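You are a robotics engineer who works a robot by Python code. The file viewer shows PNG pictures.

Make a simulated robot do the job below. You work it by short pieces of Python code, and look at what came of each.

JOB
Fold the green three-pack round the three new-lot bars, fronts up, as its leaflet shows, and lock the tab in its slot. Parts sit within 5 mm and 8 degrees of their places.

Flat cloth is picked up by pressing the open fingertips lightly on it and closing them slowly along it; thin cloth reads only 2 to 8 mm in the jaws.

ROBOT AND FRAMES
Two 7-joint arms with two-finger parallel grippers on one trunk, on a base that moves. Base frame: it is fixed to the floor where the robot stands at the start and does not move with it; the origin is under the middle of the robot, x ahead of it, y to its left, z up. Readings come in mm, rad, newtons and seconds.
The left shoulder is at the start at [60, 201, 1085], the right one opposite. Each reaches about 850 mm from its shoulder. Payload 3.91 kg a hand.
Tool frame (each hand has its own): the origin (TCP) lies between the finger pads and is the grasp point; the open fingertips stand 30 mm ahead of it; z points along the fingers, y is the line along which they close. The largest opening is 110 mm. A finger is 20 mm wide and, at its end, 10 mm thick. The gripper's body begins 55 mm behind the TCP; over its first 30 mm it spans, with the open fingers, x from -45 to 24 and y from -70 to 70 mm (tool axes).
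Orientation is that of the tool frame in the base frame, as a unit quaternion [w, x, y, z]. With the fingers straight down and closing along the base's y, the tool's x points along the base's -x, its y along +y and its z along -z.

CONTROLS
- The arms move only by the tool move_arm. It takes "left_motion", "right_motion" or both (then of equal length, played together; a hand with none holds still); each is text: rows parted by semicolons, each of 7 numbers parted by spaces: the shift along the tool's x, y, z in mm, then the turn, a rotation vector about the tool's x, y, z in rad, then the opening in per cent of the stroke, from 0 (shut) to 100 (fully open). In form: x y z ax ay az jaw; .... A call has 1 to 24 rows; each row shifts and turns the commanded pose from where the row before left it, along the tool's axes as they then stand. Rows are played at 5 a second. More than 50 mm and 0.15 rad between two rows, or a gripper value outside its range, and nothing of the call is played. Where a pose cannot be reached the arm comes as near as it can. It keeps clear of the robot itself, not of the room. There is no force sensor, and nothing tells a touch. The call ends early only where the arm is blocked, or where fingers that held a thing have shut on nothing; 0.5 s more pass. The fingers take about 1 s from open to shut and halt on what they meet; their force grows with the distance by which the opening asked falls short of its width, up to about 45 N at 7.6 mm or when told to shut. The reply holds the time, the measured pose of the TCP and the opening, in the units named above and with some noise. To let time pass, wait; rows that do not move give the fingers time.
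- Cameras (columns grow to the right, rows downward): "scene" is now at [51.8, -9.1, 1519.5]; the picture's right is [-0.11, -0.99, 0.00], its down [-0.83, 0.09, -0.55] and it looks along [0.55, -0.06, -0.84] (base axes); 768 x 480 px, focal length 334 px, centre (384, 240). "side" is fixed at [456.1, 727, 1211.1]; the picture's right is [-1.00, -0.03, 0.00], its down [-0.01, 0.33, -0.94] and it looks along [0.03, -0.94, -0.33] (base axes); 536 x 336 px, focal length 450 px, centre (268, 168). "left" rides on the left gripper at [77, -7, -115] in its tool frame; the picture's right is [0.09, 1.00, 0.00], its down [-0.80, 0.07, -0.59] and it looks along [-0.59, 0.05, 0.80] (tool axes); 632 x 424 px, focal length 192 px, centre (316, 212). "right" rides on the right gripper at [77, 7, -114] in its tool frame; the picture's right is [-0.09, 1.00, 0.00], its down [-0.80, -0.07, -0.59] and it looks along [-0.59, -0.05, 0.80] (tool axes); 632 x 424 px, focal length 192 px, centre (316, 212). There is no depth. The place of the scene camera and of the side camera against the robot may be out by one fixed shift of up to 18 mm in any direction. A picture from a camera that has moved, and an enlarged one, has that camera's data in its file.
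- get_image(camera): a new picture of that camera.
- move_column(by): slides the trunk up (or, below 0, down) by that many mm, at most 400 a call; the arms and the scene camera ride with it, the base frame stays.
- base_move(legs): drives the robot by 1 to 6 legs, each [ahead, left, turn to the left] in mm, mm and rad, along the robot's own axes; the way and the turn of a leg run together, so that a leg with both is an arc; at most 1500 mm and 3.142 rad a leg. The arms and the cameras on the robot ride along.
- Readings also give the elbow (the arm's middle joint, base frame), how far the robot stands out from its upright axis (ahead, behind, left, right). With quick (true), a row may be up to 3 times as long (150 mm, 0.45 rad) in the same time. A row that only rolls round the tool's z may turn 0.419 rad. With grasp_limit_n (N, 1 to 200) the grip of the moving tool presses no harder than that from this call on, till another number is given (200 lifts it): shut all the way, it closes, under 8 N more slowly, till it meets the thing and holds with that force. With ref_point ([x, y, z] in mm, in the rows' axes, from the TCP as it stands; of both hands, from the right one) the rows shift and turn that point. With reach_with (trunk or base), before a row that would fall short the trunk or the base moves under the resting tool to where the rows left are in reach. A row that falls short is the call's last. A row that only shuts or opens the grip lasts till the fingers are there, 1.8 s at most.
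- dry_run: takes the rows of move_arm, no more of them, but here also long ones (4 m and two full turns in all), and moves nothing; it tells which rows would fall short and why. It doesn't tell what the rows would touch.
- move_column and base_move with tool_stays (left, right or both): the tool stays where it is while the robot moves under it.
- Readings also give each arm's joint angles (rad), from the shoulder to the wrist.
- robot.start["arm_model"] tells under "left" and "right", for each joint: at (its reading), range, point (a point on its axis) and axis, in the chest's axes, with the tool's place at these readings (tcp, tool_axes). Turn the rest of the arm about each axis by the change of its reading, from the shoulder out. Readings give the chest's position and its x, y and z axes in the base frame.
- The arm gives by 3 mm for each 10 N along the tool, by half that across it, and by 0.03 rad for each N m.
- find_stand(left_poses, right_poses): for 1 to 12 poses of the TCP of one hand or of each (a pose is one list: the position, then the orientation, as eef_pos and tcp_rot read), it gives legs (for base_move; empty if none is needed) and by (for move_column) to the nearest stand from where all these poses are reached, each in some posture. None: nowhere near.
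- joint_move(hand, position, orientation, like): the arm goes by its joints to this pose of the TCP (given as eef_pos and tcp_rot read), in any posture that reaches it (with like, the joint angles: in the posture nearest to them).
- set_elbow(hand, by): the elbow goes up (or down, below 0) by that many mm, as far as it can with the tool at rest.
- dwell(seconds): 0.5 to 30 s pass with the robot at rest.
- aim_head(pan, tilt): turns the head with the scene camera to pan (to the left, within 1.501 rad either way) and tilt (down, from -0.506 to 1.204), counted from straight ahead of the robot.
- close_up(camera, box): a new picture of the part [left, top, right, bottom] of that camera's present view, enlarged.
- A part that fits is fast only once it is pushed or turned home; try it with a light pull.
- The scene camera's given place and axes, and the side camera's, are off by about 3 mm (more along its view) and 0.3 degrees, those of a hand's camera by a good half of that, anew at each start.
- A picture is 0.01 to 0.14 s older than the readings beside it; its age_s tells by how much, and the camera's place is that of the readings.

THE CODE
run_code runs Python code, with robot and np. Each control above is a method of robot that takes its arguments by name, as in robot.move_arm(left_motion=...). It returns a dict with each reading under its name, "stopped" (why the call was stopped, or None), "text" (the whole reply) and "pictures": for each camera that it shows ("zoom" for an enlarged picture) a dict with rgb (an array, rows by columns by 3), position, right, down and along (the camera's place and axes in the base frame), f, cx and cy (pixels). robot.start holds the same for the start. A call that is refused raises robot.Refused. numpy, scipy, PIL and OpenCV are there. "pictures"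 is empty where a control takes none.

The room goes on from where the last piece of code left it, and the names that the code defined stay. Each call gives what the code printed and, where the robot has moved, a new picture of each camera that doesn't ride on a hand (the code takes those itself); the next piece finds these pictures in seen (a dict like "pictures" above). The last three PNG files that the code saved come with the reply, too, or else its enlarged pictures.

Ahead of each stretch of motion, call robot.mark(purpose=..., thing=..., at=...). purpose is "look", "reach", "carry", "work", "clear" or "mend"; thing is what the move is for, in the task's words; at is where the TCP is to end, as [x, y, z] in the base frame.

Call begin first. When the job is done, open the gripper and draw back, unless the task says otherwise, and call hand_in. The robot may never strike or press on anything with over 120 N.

Request:
begin()

```text
The code runs in /workdir/runs/start0.
time: 0.0
left_eef_pos: [409.5, 173.3, 1098.5]
left_tcp_rot: [0.0, -0.001, 1.0, 0.001]
left_opening: 110.0
left_joint angles: [-0.251, 0.239, 0.035, 1.768, -0.361, 1.257, 0.421]
left_elbow: [140.5, 291.8, 1400.1]
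right_eef_pos: [380.0, -232.8, 1143.6]
right_tcp_rot: [-0.001, 0.001, 1.0, 0.0]
right_opening: 109.9
right_joint angles: [0.044, 0.066, 0.248, 1.759, -0.365, 1.401, 0.283]
right_elbow: [82.0, -320.7, 1398.0]
trunk travel left (down, up): [-529.0, 61.0]
robot x, y, heading: [-0.2, 3.6, -0.002]
stands out: [460.0, 287.0, 364.0, 387.0]
chest position: [1.9, -1.7, 1084.4]
chest axes: [[1.0, 0.0, -0.0014], [0.0, 1.0, 0.0001], [0.0014, -0.0001, 1.0]]
head pan, tilt: [-0.11, 0.988]
at 0 s; pictures: scene, side
```

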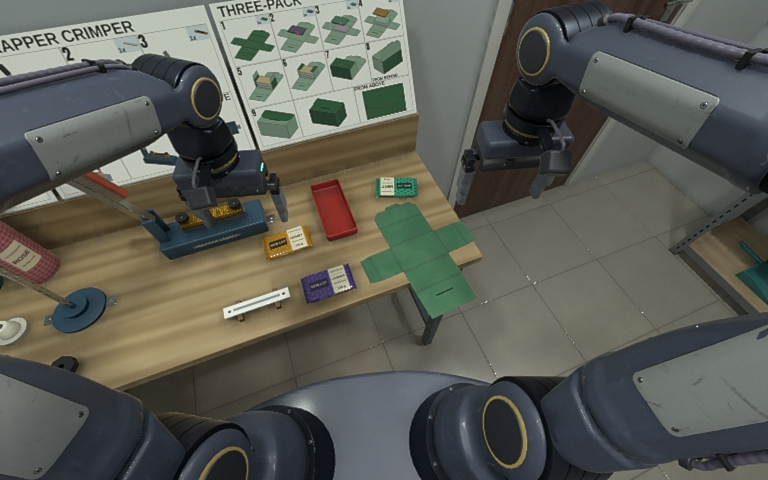

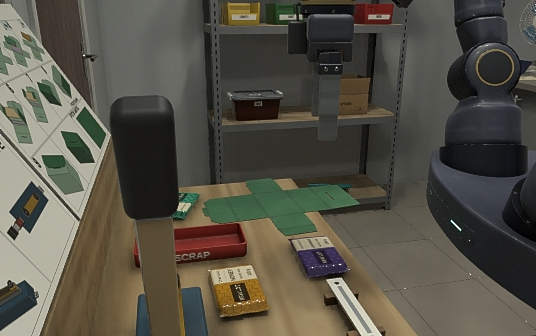

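```python
from PIL import Image
import json
def save(p,name,scale=1):
    im=Image.fromarray(np.asarray(p['rgb']).astype(np.uint8))
    if scale!=1: im=im.resize((int(im.width*scale),int(im.height*scale)),Image.LANCZOS)
    im.save(name)
def zoom(cam,box,name,scale=1):
    r=robot.close_up(camera=cam,box=list(box))
    p=r['pictures']['zoom']
    save(p,name,scale)
    return p
z1=zoom('scene',[205,0,425,150],'z1.png')
print({k:(v if k!='rgb' else v.shape) for k,v in z1.items()})
z2=zoom('scene',[340,160,500,330],'z2.png')
z3=zoom('scene',[210,180,400,330],'z3.png')
print(robot.start.keys())
print(robot.start['arm_model'])
```

```text
{'position': array([  51.8,   -9.1, 1519.5]), 'right': array([-0.1105, -0.9939,  0.    ]), 'down': array([-0.8305,  0.0923, -0.5492]), 'along': array([ 0.5459, -0.0607, -0.8357]), 'f': 1070.0, 'cx': 604.8, 'cy': 768.0, 'age_s': 0.098, 'rgb': (480, 768, 3)}
dict_keys(['stopped', 'text', 'time', 'left_eef_pos', 'left_tcp_rot', 'left_opening', 'left_joint angles', 'left_elbow', 'right_eef_pos', 'right_tcp_rot', 'right_opening', 'right_joint angles', 'right_elbow', 'trunk travel left (down, up)', 'robot x, y, heading', 'stands out', 'chest position', 'chest axes', 'head pan, tilt', 'pictures', 'arm_model'])
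{'left': {'at': [-0.2515, 0.23928, 0.03491, 1.76837, -0.36216, 1.25646, 0.4201], 'range': [[-2.25147, 2.25147], [-1.46608, 2.05949], [-2.56563, 2.56563], [0.03491, 2.6529], [-2.86234, 2.86234], [-2.00713, 2.00713], [-3.00197, 3.00197]], 'point': [[58.7, 146.4, -150.9], [58.5, 201.6, 0.3], [81.7, 229.7, 94.9], [135.7, 295.5, 315.7], [222.5, 256.7, 285.0], [406.8, 174.4, 219.7], [406.9, 174.4, 149.7]], 'axis': [[-0.0013, 0.343, 0.9393], [0.2493, 0.9098, -0.3319], [-0.2283, -0.2779, -0.9331], [0.282, 0.8984, -0.3365], [-0.8689, 0.3879, 0.3075], [0.4079, 0.913, 0.0006], [-0.0018, 0.0002, 1.0]], 'slides': [False, False, False, False, False, False, False], 'tcp': [407.2, 174.4, 14.7], 'tool_axes': [[-1.0, -0.0001, -0.0018], [-0.0001, 1.0, -0.0002], [0.0018, -0.0002, -1.0]]}, 'right': {'at': [0.04416, 0.06685, 0.24801, 1.75929, -0.36442, 1.40167, 0.28257], 'range': [[-2.25147, 2.25147], [-1.46608, 2.05949], [-2.56563, 2.56563], [0.03491, 2.6529], [-2.86234, 2.86234], [-2.00713, 2.00713], [-3.00197, 3.00197]], 'point': [[58.7, -146.1, -150.9], [58.5, -201.3, 0.3], [65.2, -236.2, 95.3], [80.7, -317.8, 316.8], [175.3, -290.5, 300.3], [376.3, -232.5, 265.1], [376.5, -232.5, 195.1]], 'axis': [[0.0013, 0.3428, -0.9394], [0.0438, 0.9385, 0.3425], [0.0655, -0.3448, 0.9364], [-0.2023, 0.9143, 0.3508], [0.9475, 0.2733, -0.1659], [-0.2772, 0.9608, -0.0008], [0.0027, 0.0, -1.0]], 'slides': [False, False, False, False, False, False, False], 'tcp': [376.9, -232.5, 60.1], 'tool_axes': [[-1.0, 0.0016, -0.0027], [0.0016, 1.0, 0.0], [0.0027, 0.0, -1.0]]}}
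at 0 s; pictures: z1.png, z2.png, z3.png
```

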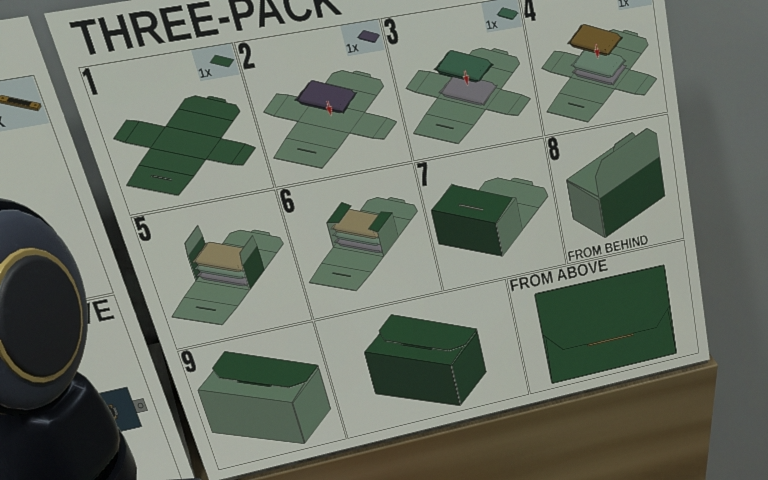

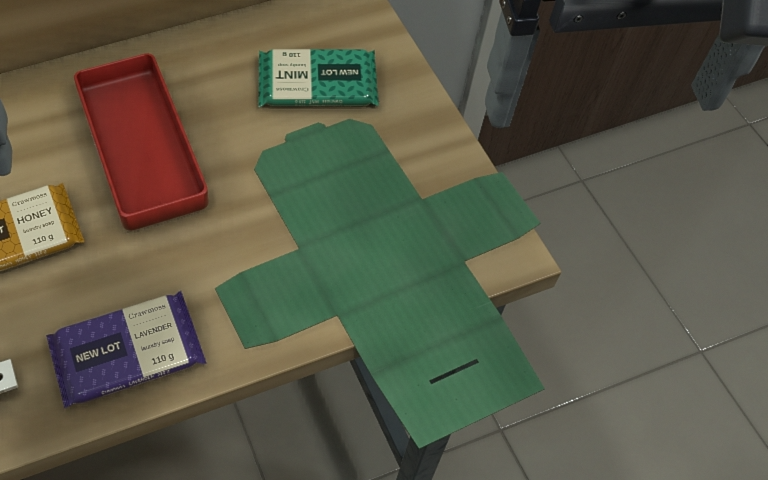

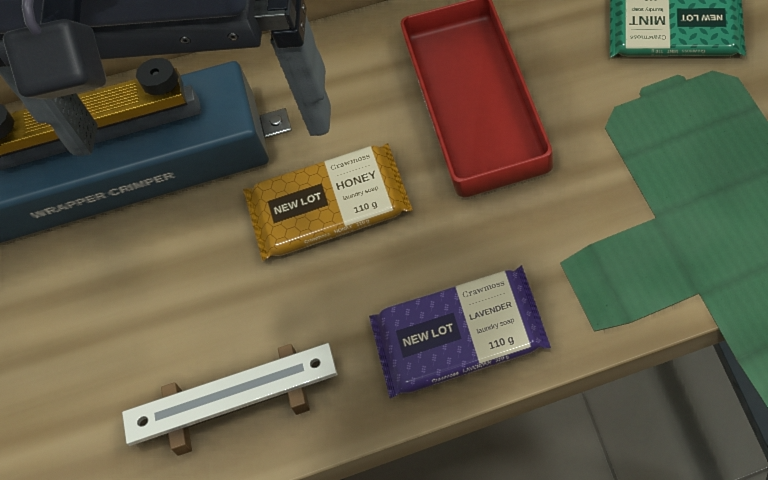

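```python
zoom('scene',[220,0,324,68],'z1.png')
zoom('scene',[310,0,415,68],'z2.png')
zoom('scene',[232,45,336,113],'z3.png')
```

```text
at 0 s; pictures: z1.png, z2.png, z3.png
```

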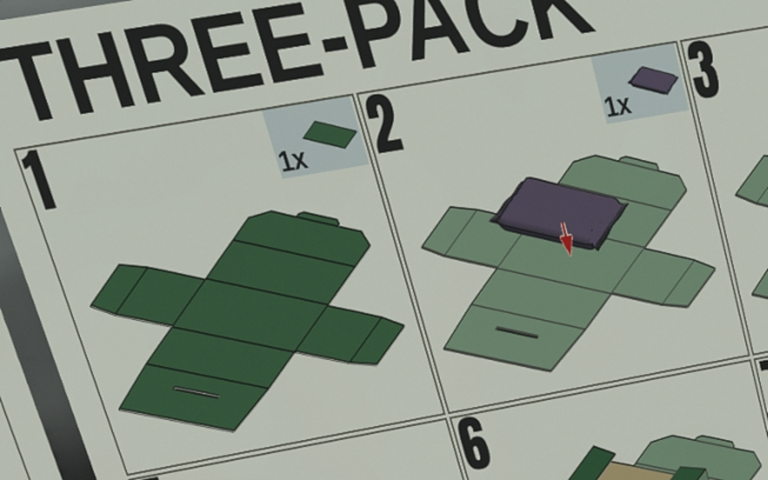

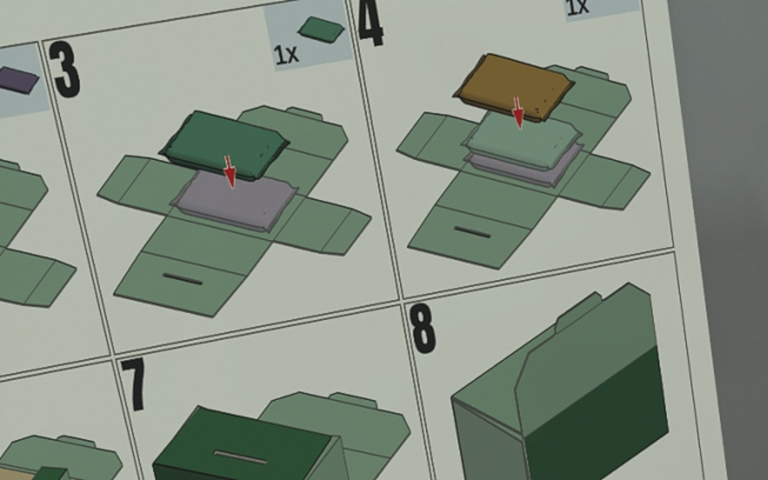

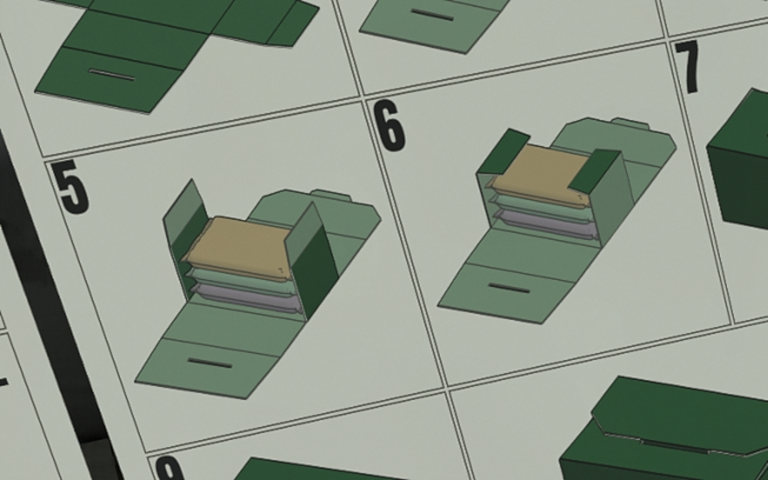

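```python
zoom('scene',[315,30,415,93],'z1.png')
zoom('scene',[250,88,355,150],'z2.png')
zoom('scene',[325,70,425,133],'z3.png')
```

```text
at 0 s; pictures: z1.png, z2.png, z3.png
```

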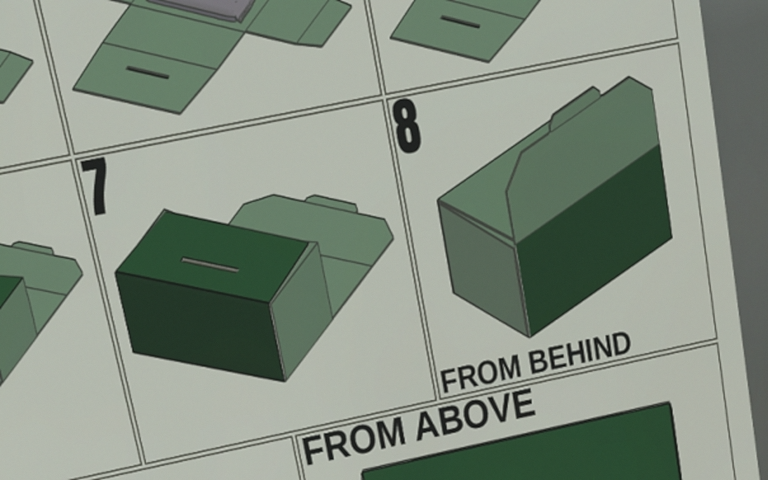

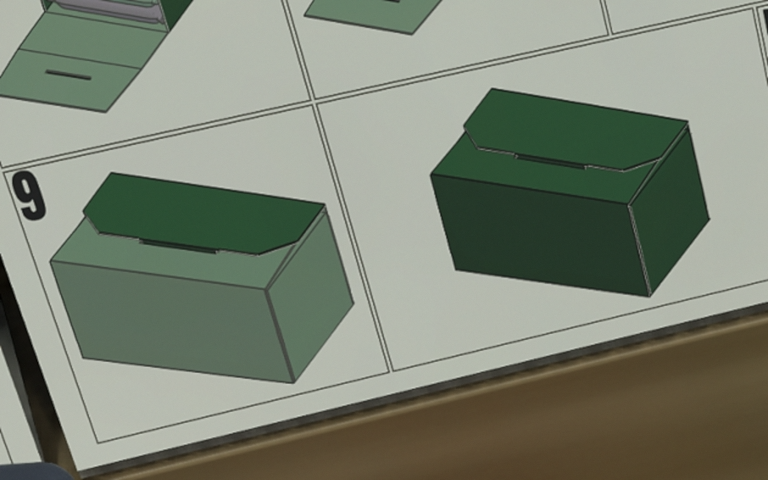

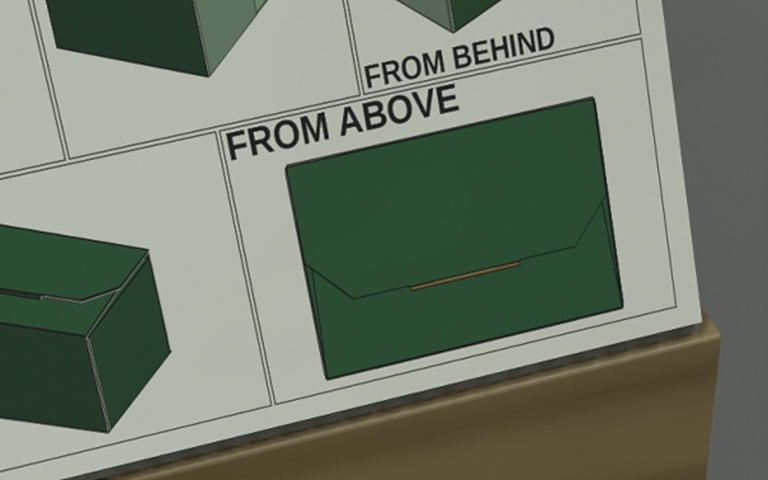

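```python
zoom('side',[170,150,380,281],'z1.png')
pl=robot.get_image(camera='left')['pictures']['left']; save(pl,'z2.png',1.5)
pr=robot.get_image(camera='right')['pictures']['right']; save(pr,'z3.png',1.5)
```

```text
at 0 s; pictures: z1.png, z2.png, z3.png
```

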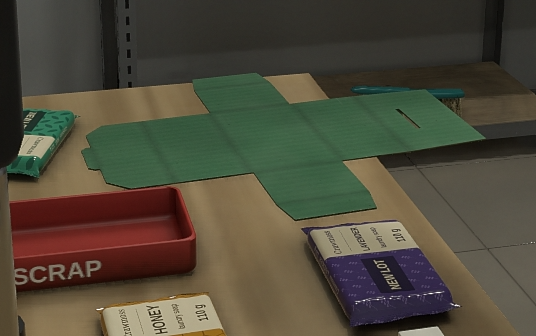

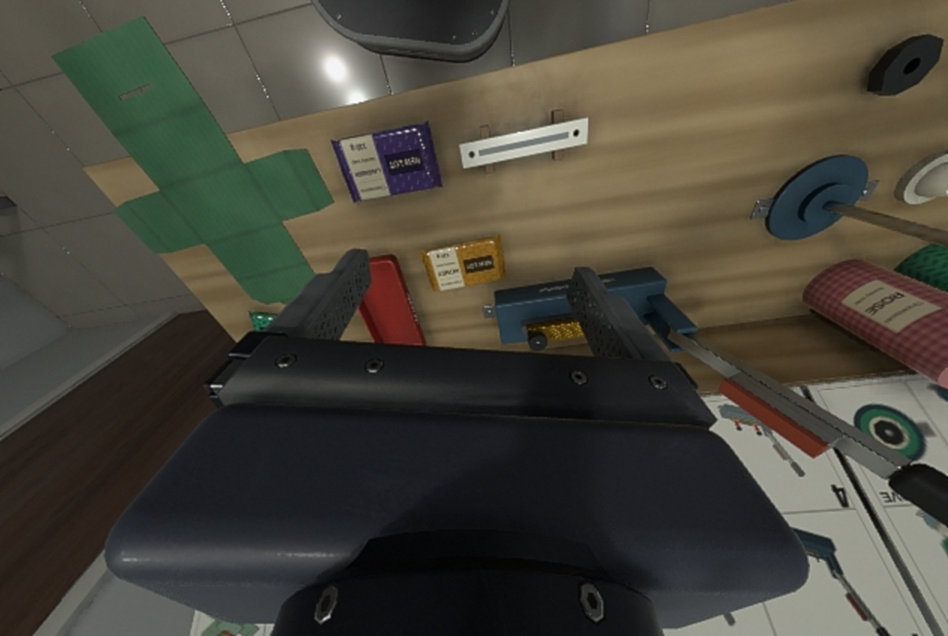

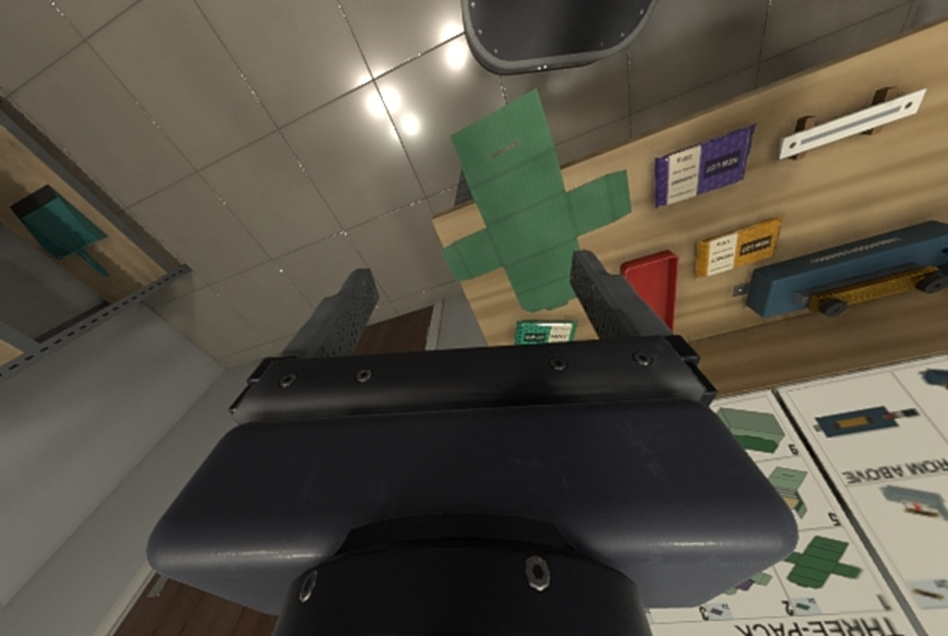

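```python
import cv2
from scipy.spatial.transform import Rotation as Rot
def ray(p,u,v):
    d=np.array(p['along'])+np.array(p['right'])*(u-p['cx'])/p['f']+np.array(p['down'])*(v-p['cy'])/p['f']
    return np.array(p['position'],float), d/np.linalg.norm(d)
def proj(p,X):
    d=np.asarray(X,float)-np.array(p['position'])
    z=d@np.array(p['along'])
    return np.stack([p['cx']+p['f']*(d@np.array(p['right']))/z, p['cy']+p['f']*(d@np.array(p['down']))/z],-1)
def onz(p,u,v,z):
    o,d=ray(p,u,v); return o+d*(z-o[2])/d[2]
def tri(obs):
    A=np.zeros((3,3));b=np.zeros(3)
    for p,u,v in obs:
        o,d=ray(p,u,v); M=np.eye(3)-np.outer(d,d); A+=M; b+=M@o
    X=np.linalg.solve(A,b)
    res=[np.linalg.norm((np.eye(3)-np.outer(ray(p,u,v)[1],ray(p,u,v)[1]))@(X-ray(p,u,v)[0])) for p,u,v in obs]
    return X,np.round(res,1)
np.set_printoptions(precision=3,suppress=True,linewidth=160)
ZR=zoom('right',[240,50,480,211],'z1.png',1.5)
ZL=zoom('left',[0,0,316,212],'z2.png',1.5)
ZS=zoom('scene',[340,190,500,330],'z3.png',1.5)
for z in (ZR,ZL,ZS): print({k:(v if k!='rgb' else v.shape) for k,v in z.items()})
```

```text
{'position': array([ 303.3, -224.6, 1256.4]), 'right': array([0.09 , 0.996, 0.   ]), 'down': array([ 0.801, -0.072,  0.594]), 'along': array([ 0.592, -0.053, -0.804]), 'f': 506.9, 'cx': 200.1, 'cy': 426.6, 'age_s': 0.109, 'rgb': (424, 632, 3)}
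{'position': array([ 333.7,  167.9, 1213.2]), 'right': array([-0.089,  0.996,  0.   ]), 'down': array([0.802, 0.071, 0.593]), 'along': array([ 0.591,  0.053, -0.805]), 'f': 385.0, 'cx': 632.0, 'cy': 424.0, 'age_s': 0.109, 'rgb': (424, 632, 3)}
{'position': array([  51.8,   -9.1, 1519.5]), 'right': array([-0.111, -0.994,  0.   ]), 'down': array([-0.831,  0.092, -0.549]), 'along': array([ 0.546, -0.061, -0.836]), 'f': 1146.5, 'cx': 260.6, 'cy': 171.4, 'age_s': 0.098, 'rgb': (480, 768, 3)}
at 0 s; pictures: z1.png, z2.png, z3.png
```

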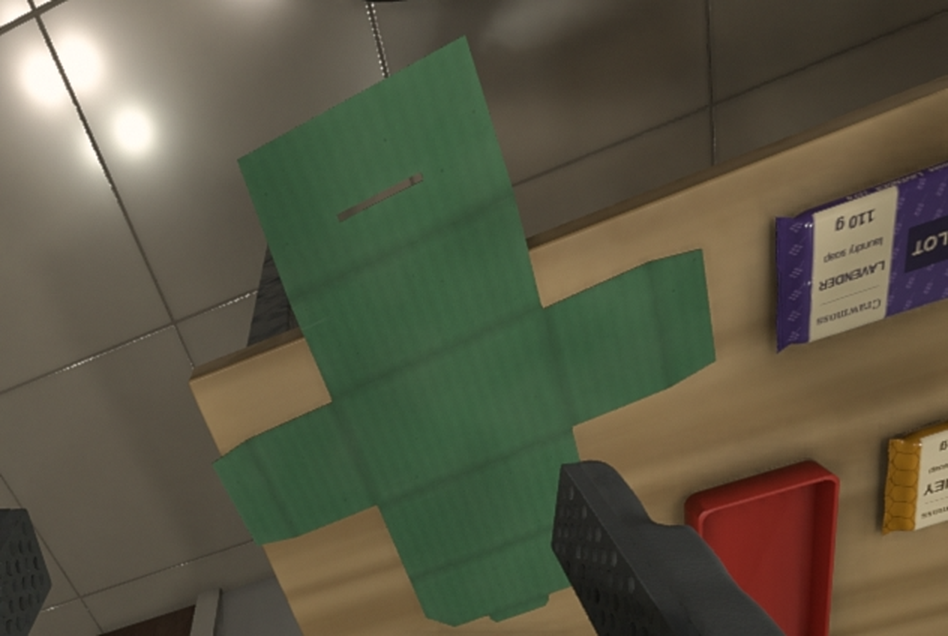

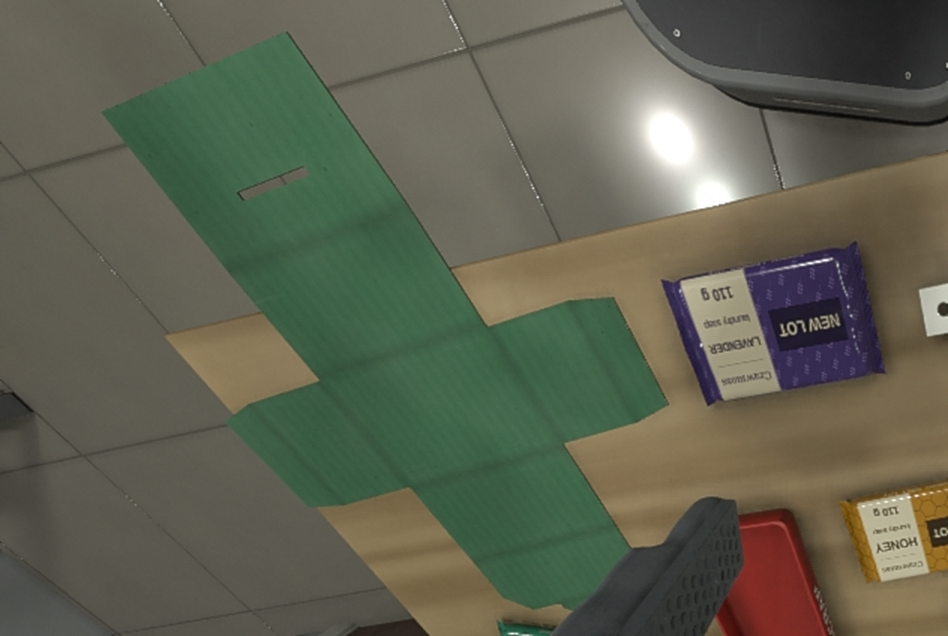

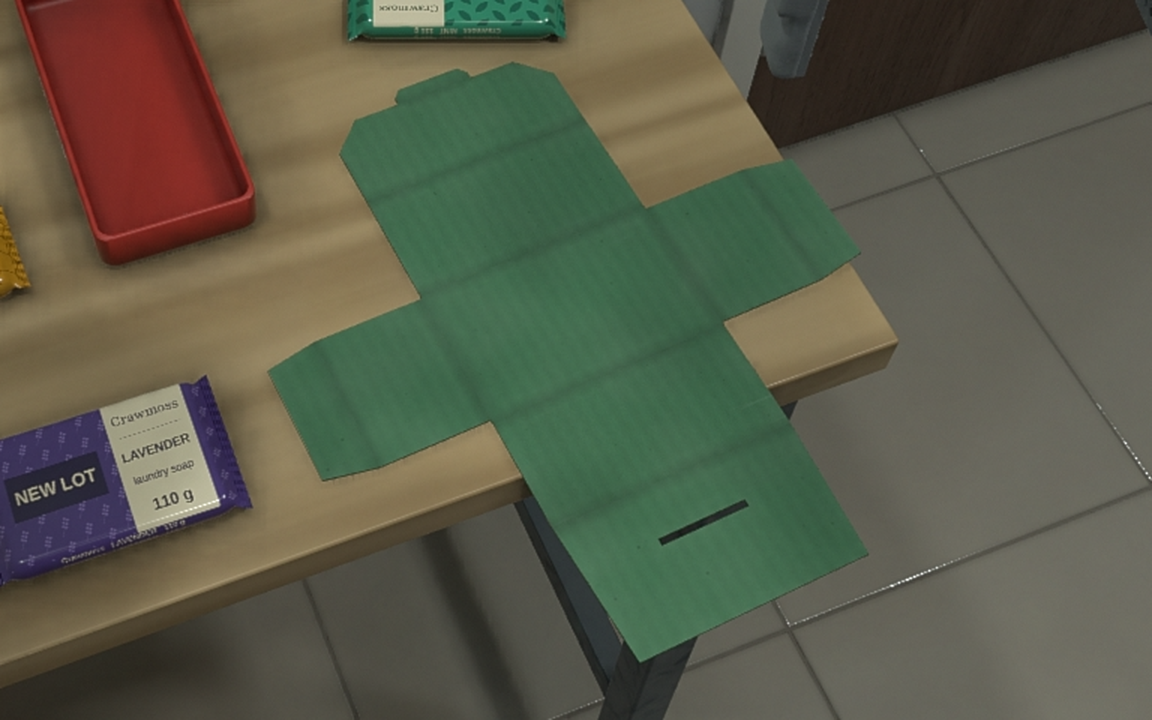

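```python
def s15(u,v,s=1.5): return ((u+0.5)/s-0.5+0.5,(v+0.5)/s-0.5+0.5)
pts={
'FR':[(238,160),(103,111),(868,554)],
'FL':[(465,36),(288,32),(640,661)],
'bFR':[(332,402),(320,380),(724,321)],
'bFL':[(543,308),(490,326),(492,421)],
'bBR':[(377,505),(412,488),(646,208)],
'bBL':[(573,427),(564,443),(420,298)],
'LF':[(700,250),(613,297),(323,480)],
'LB':[(716,360),(668,404),(268,372)],
'RF':[(213,461),(228,422),(860,253)],
'RB':[(256,543),(305,506),(791,160)],
'TC':[(190,380),(166,334),(897,342)],
'slotR':[(338,218),(240,196),(746,503)],
'slotL':[(423,177),(306,171),(660,542)],
}
for k,(a,b,c) in pts.items():
    X,res=tri([(ZR,*s15(*a)),(ZL,*s15(*b))])
    X3,res3=tri([(ZR,*s15(*a)),(ZL,*s15(*b)),(ZS,*s15(*c))])
    print(k,X,res,X3,res3, onz(ZS,*s15(*c),X[2])-X)
ZD=zoom('side',[195,150,365,257],'z1.png',2)
```

```text
FR [ 332.093 -256.905  824.348] [0.5 0.5] [ 331.536 -254.056  823.747] [3.1 2.3 5. ] [-2.738  8.219  0.   ]
FL [ 294.536 -149.477  822.942] [0.6 0.6] [ 294.341 -146.493  822.583] [3.  2.5 5. ] [-1.197  8.084  0.   ]
bFR [ 454.983 -219.438  823.207] [0.3 0.3] [ 454.473 -216.824  823.147] [2.6 2.  4.3] [-1.991  7.011  0.   ]
bFL [ 414.711 -102.77   820.572] [0. 0.] [ 414.536 -100.288  820.378] [2.4 2.2 4.1] [-0.951  6.643  0.   ]
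bBR [ 524.343 -195.437  821.568] [1.1 1.1] [ 523.745 -192.908  821.585] [2.6 2.4 4.2] [-2.013  6.763  0.   ]
bBL [482.998 -78.879 821.655] [0.1 0.1] [482.862 -76.006 821.722] [2.8 2.4 4.8] [-0.446  7.645  0.   ]
LF [392.919 -24.774 820.703] [0.5 0.5] [392.882 -21.689 820.571] [2.9 2.8 5.1] [-0.33   8.157  0.   ]
LB [450.976  -3.93  821.586] [0.1 0.1] [450.882  -0.988 821.206] [2.5 2.9 4.9] [-0.821  7.814  0.   ]
RF [ 486.098 -293.477  823.141] [1.8 1.8] [ 485.27  -290.672  823.402] [2.9 2.9 4.2] [-2.519  7.11   0.   ]
RB [ 543.031 -274.318  825.067] [1.5 1.5] [ 541.941 -270.736  825.839] [3.5 2.7 5. ] [-2.182  8.614  0.   ]
TC [ 435.752 -298.844  822.293] [0.5 0.5] [ 435.016 -295.772  822.507] [2.9 2.1 4.6] [-2.529  7.865  0.   ]
slotR [ 361.533 -210.399  823.963] [0. 0.] [ 361.059 -207.199  823.516] [3.2 2.6 5.4] [-2.382  8.861  0.   ]
slotL [ 347.413 -168.182  825.183] [0.1 0.1] [ 346.842 -165.266  824.206] [2.9 2.9 5.3] [-2.893  8.364  0.   ]
at 0 s; pictures: z1.png
```

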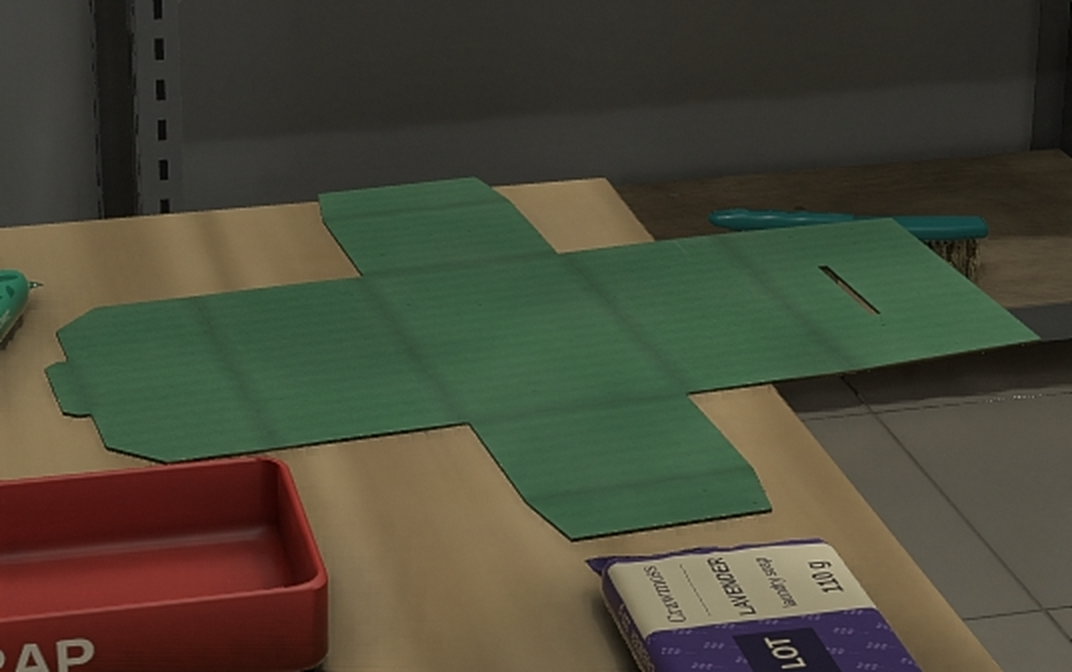

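```python
from scipy.optimize import least_squares
P3={k:tri([(ZR,*s15(*a)),(ZL,*s15(*b))])[0] for k,(a,b,c) in pts.items()}
sidepts={'FR':(890,217),'FL':(1040,339),'bFR':(558,253),'bFL':(688,394),'bBR':(361,276),'bBL':(470,423),'LF':(772,510),'LB':(570,539),'RF':(476,177),'RB':(319,193),'TC':(607,178)}
def shifted(p,d):
    q=dict(p); q['position']=np.array(p['position'])+np.asarray(d); return q
r=least_squares(lambda d: np.concatenate([proj(shifted(ZS,d),P3[k])-s15(*pts[k][2]) for k in pts]),np.zeros(3)); print(r.x,np.abs(r.fun).max()); dS=r.x
r=least_squares(lambda d: np.concatenate([proj(shifted(ZD,d),P3[k])-s15(*sidepts[k],s=2) for k in sidepts]),np.zeros(3)); print(r.x,np.abs(r.fun).max()); dD=r.x
C0=np.mean([P3[k] for k in ('bFR','bFL','bBR','bBL')],0)
u=(P3['bBR']+P3['bBL'])/2-(P3['FR']+P3['FL'])/2
v=(P3['LF']+P3['LB'])/2-(P3['RF']+P3['RB'])/2
print(C0,np.degrees(np.arctan2(u[1],u[0])),np.degrees(np.arctan2(v[1],v[0]))-90)
TH=np.radians(18.9)
def rect(p,C,th,z,ur,vr,ppm=3,grid=10):
    # image: up = +u, left = +v
    U=np.array([np.cos(th),np.sin(th),0]);V=np.array([-np.sin(th),np.cos(th),0])
    us=ur[1]-(np.arange(int((ur[1]-ur[0])*ppm))+0.5)/ppm
    vs=vr[1]-(np.arange(int((vr[1]-vr[0])*ppm))+0.5)/ppm
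    X=np.array([C[0],C[1],z])+us[:,None,None]*U+vs[None,:,None]*V
    m=(proj(p,X)-0.5).astype(np.float32)
    im=cv2.remap(np.asarray(p['rgb']).astype(np.uint8),m[...,0],m[...,1],cv2.INTER_CUBIC)
    im=np.ascontiguousarray(im)
    if grid:
        ov=im.copy()
        for a in range(int(np.ceil(ur[0]/grid))*grid,int(ur[1])+1,grid):
            y=int(round((ur[1]-a)*ppm)); cv2.line(ov,(0,y),(im.shape[1],y),(255,255,255) if a%(5*grid) else (255,255,0),1)
        for a in range(int(np.ceil(vr[0]/grid))*grid,int(vr[1])+1,grid):
            x=int(round((vr[1]-a)*ppm)); cv2.line(ov,(x,0),(x,im.shape[0]),(255,255,255) if a%(5*grid) else (255,255,0),1)
        im=cv2.addWeighted(ov,0.25,im,0.75,0)
        for a in range(int(np.ceil(ur[0]/grid/2))*grid*2,int(ur[1])+1,grid*2):
            cv2.putText(im,str(a),(2,int((ur[1]-a)*ppm)+4),cv2.FONT_HERSHEY_SIMPLEX,0.4,(255,255,255),1)
        for a in range(int(np.ceil(vr[0]/grid/2))*grid*2,int(vr[1])+1,grid*2):
            cv2.putText(im,str(a),(int((vr[1]-a)*ppm)-12,12),cv2.FONT_HERSHEY_SIMPLEX,0.4,(255,255,255),1)
    return im
Image.fromarray(rect(shifted(ZS,dS),C0,TH,821.7,(-180,180),(-160,160),3)).save('z1.png')
ZS2=robot.close_up(camera='scene',box=[220,130,510,330])['pictures']['zoom']
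Image.fromarray(rect(shifted(ZS2,dS),C0,TH,821.7,(-180,360),(-180,460),1.8,20)).save('z2.png')
Image.fromarray(rect(ZR,C0,TH,821.7,(-180,180),(-160,160),3)).save('z3.png')
```

```text
[ 1.903 -7.819 -0.22 ] 1.8783058915893207
[ 3.901 -6.965 -5.827] 2.81119400451297
[ 469.259 -149.131  821.75 ] 19.13130679779646 18.9629681793282
at 0 s; pictures: z1.png, z2.png, z3.png
```

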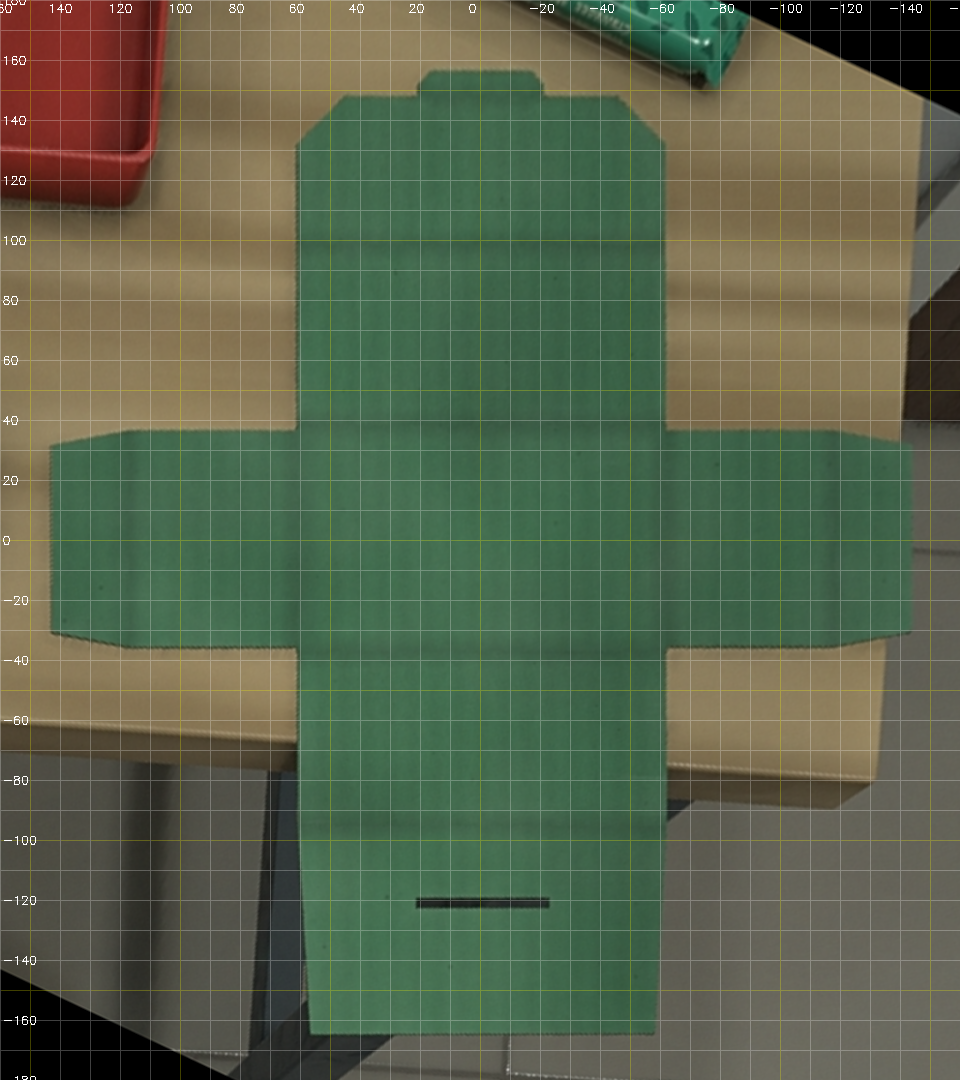

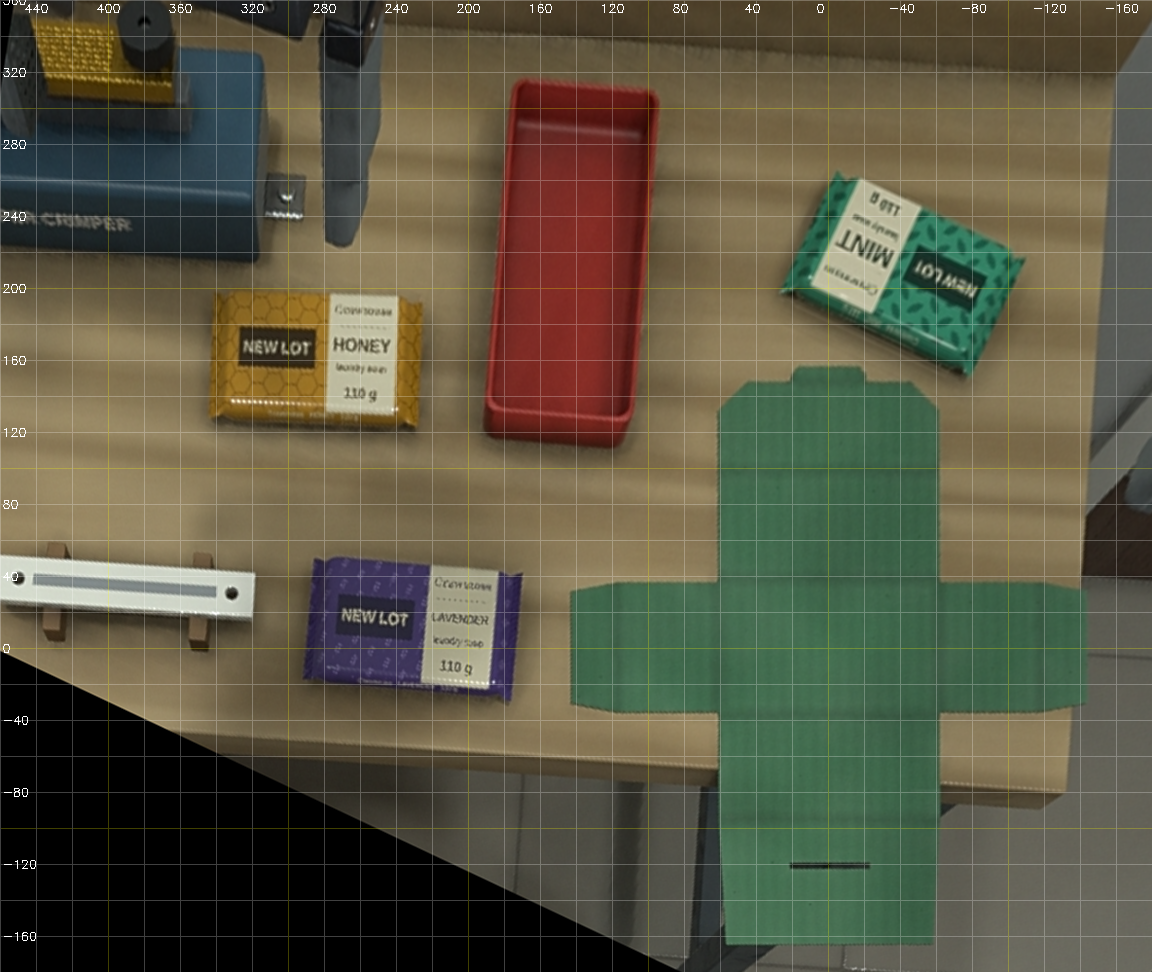

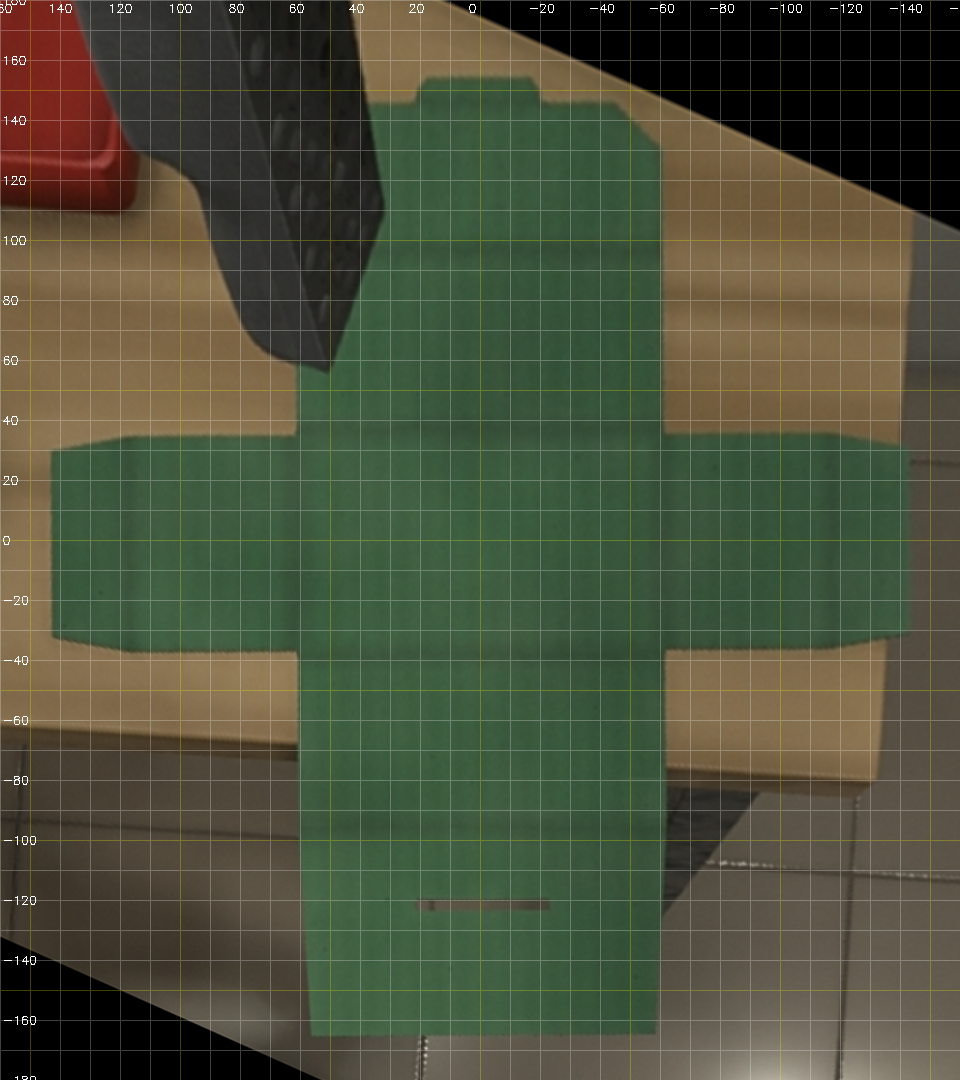

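```python
a=zoom('side',[255,195,344,251],'z1.png',2)
b=zoom('side',[190,180,279,236],'z2.png',2)
c=zoom('side',[250,0,490,150],'z3.png',2)
```

```text
at 0 s; pictures: z1.png, z2.png, z3.png
```

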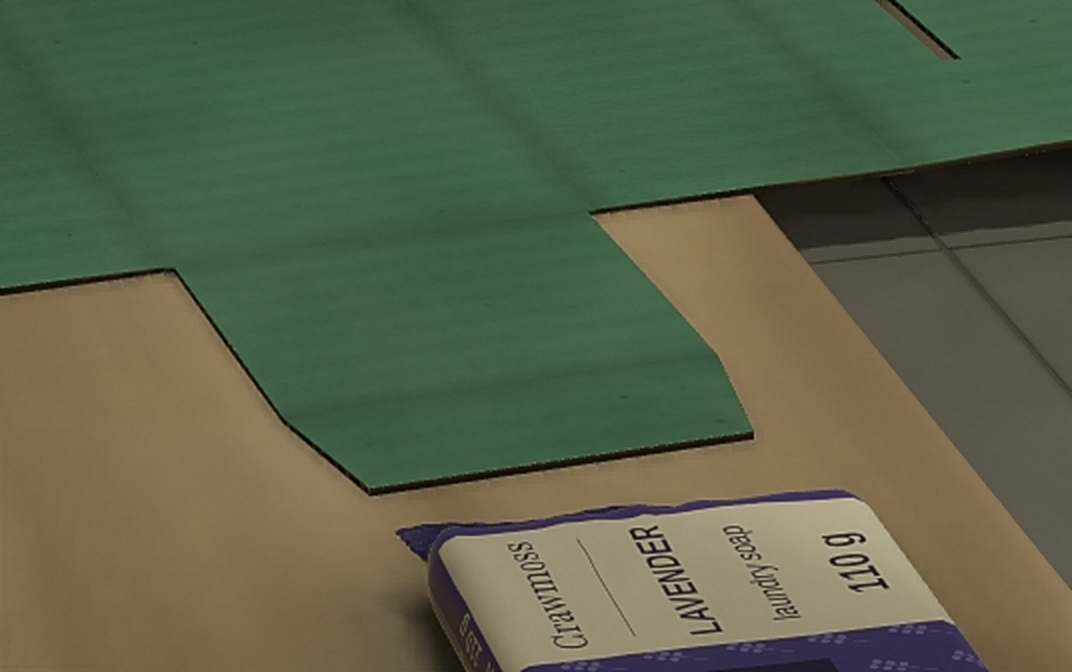

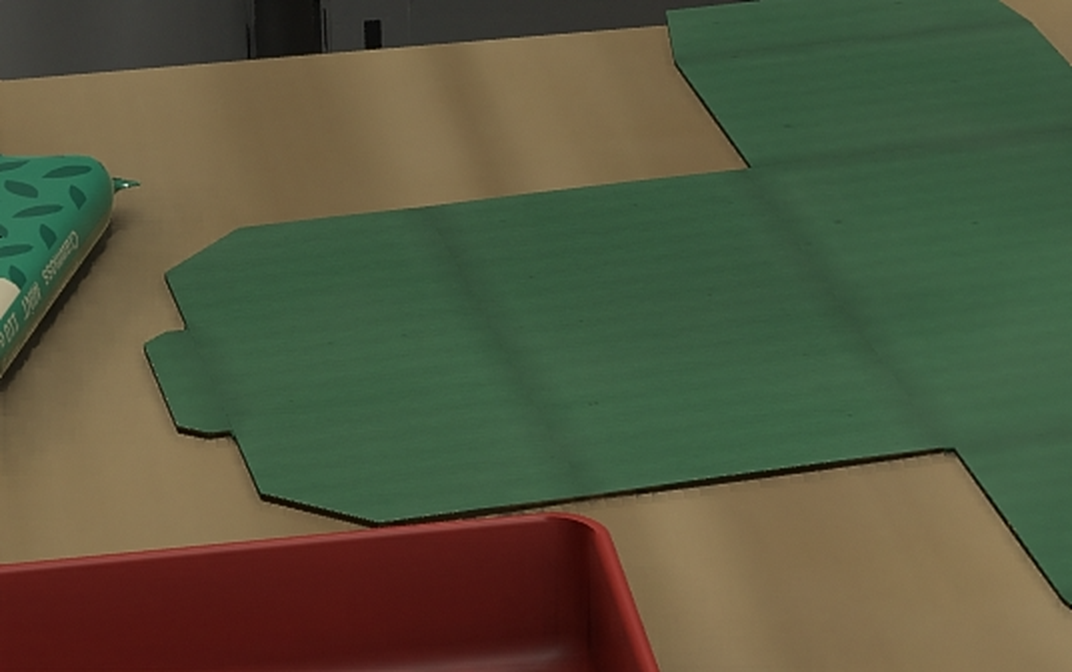

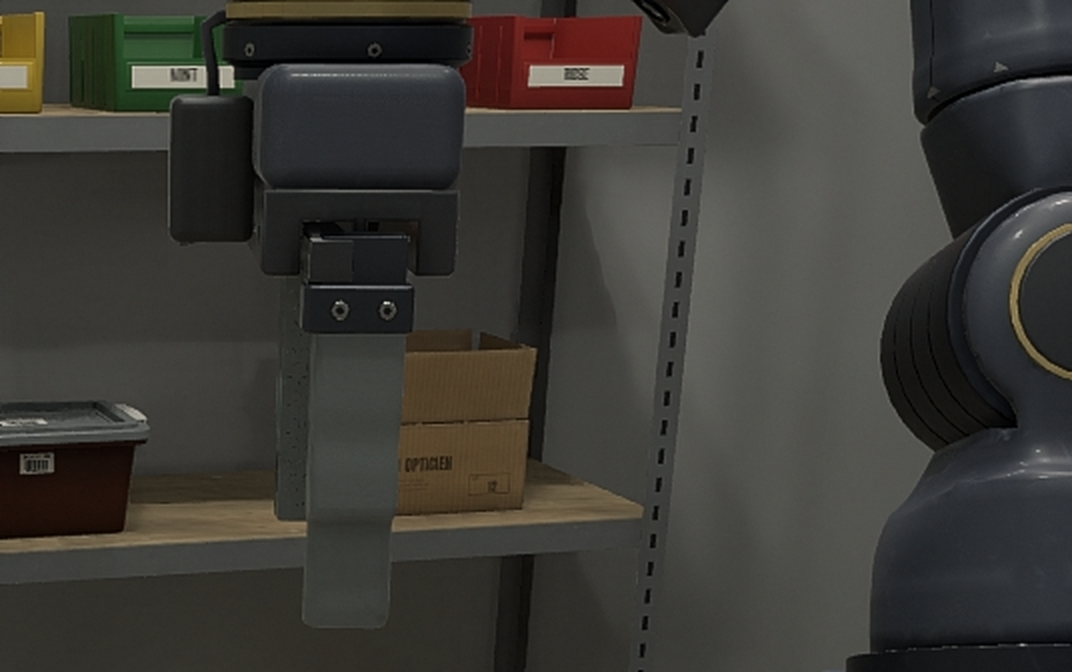

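```python
FA=zoom('right',[160,160,290,247],'z1.png',1.5)
FB=zoom('right',[350,155,480,242],'z2.png',1.5)
c=zoom('scene',[350,165,478,245],'z3.png',1.5)
```

```text
at 0 s; pictures: z1.png, z2.png, z3.png
```

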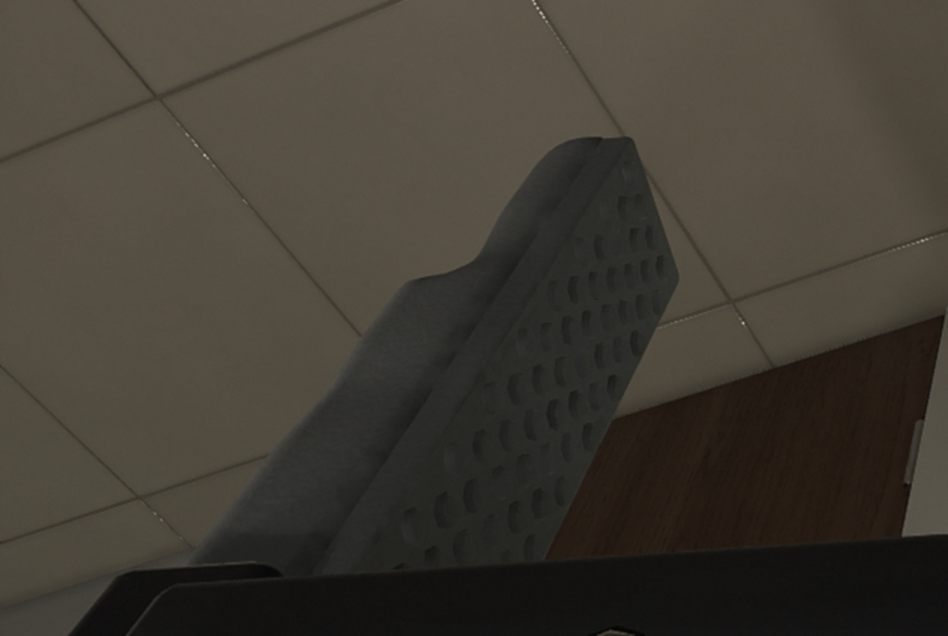

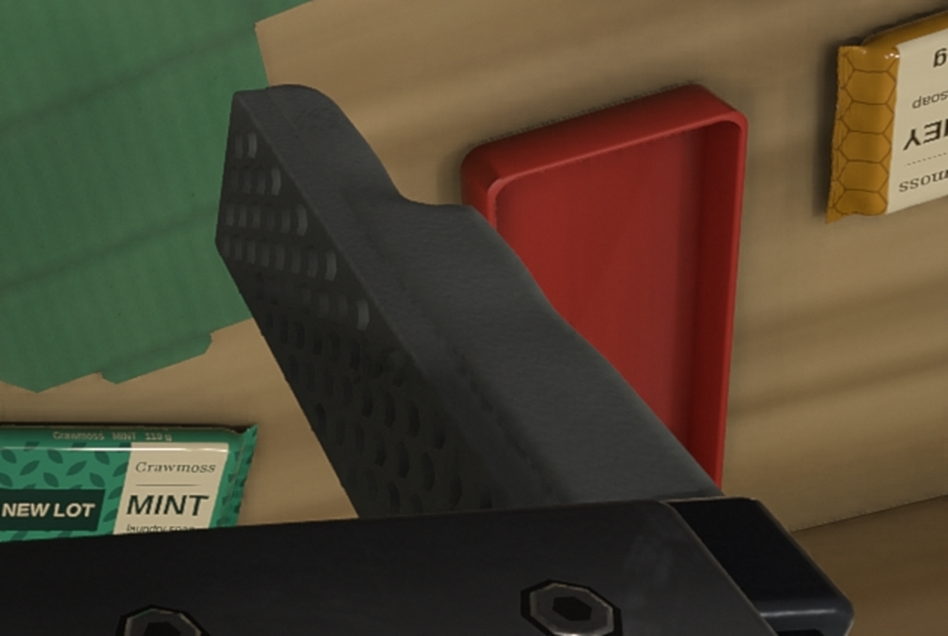

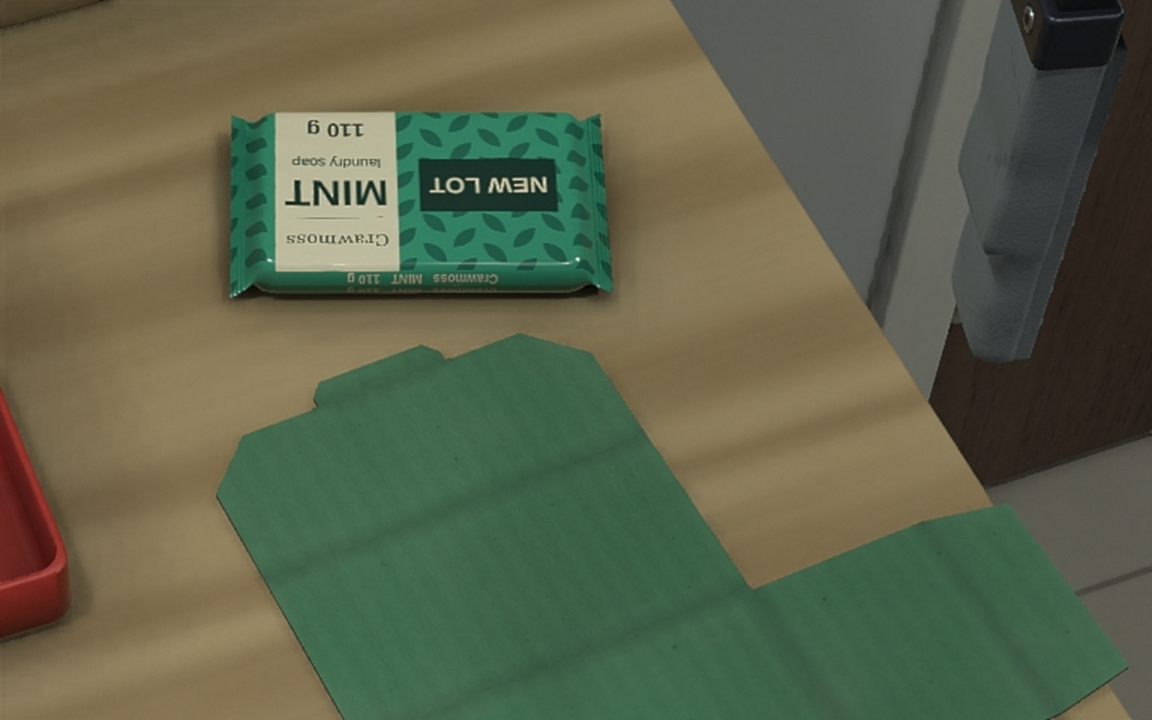

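```python
TH=np.radians(19.0)
def mkframe(C,th):
    return np.array([[np.cos(th),-np.sin(th),0],[np.sin(th),np.cos(th),0],[0,0,1]])
RB=mkframe(C0,TH)
ZT=820.3
CB=np.array([C0[0],C0[1],ZT])+RB@np.array([0,-0.3,0])
def W(u,v,h=0): return CB+RB@np.array([u,v,h],float)
def B(X): return RB.T@(np.asarray(X,float)-CB)
CAMSZ={'scene':(768,480),'side':(536,336),'left':(632,424),'right':(632,424)}
OFF={'scene':dS,'side':dD,'left':np.zeros(3),'right':np.zeros(3)}
def look(cam,X,size,maxz=6):
    p=shifted(robot.get_image(camera=cam)['pictures'][cam],OFF[cam])
    c=proj(p,X); dist=(np.asarray(X)-p['position'])@np.array(p['along'])
    Wd,Hh=CAMSZ[cam]
    h=min(Hh,max(Hh/maxz,size*p['f']/dist)); w=h*Wd/Hh
    l=np.clip(c[0]-w/2,0,Wd-w); t=np.clip(c[1]-h/2,0,Hh-h)
    z=robot.close_up(camera=cam,box=[int(l),int(t),int(l+w),int(t+h)])['pictures']['zoom']
    return shifted(z,OFF[cam])
bars={'lav':(W(8,230),TH-np.radians(4.5)),'mint':(W(204,-40),TH-np.radians(24.5)),'honey':(W(157,282),TH-np.radians(3))}
barp={}
for i,(k,(c,th)) in enumerate(bars.items()):
    ims=[]
    for cam in ('scene','left','right'):
        p=look(cam,c+[0,0,10],150); barp[k,cam]=p
        ims.append(np.vstack([rect(p,c,th,ZT+hh,(-50,50),(-70,70),3.5,10) for hh in (9,18)]))
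    Image.fromarray(np.hstack(ims)).save(f'z{i+1}.png')
```

```text
at 0 s; pictures: z1.png, z2.png, z3.png
```

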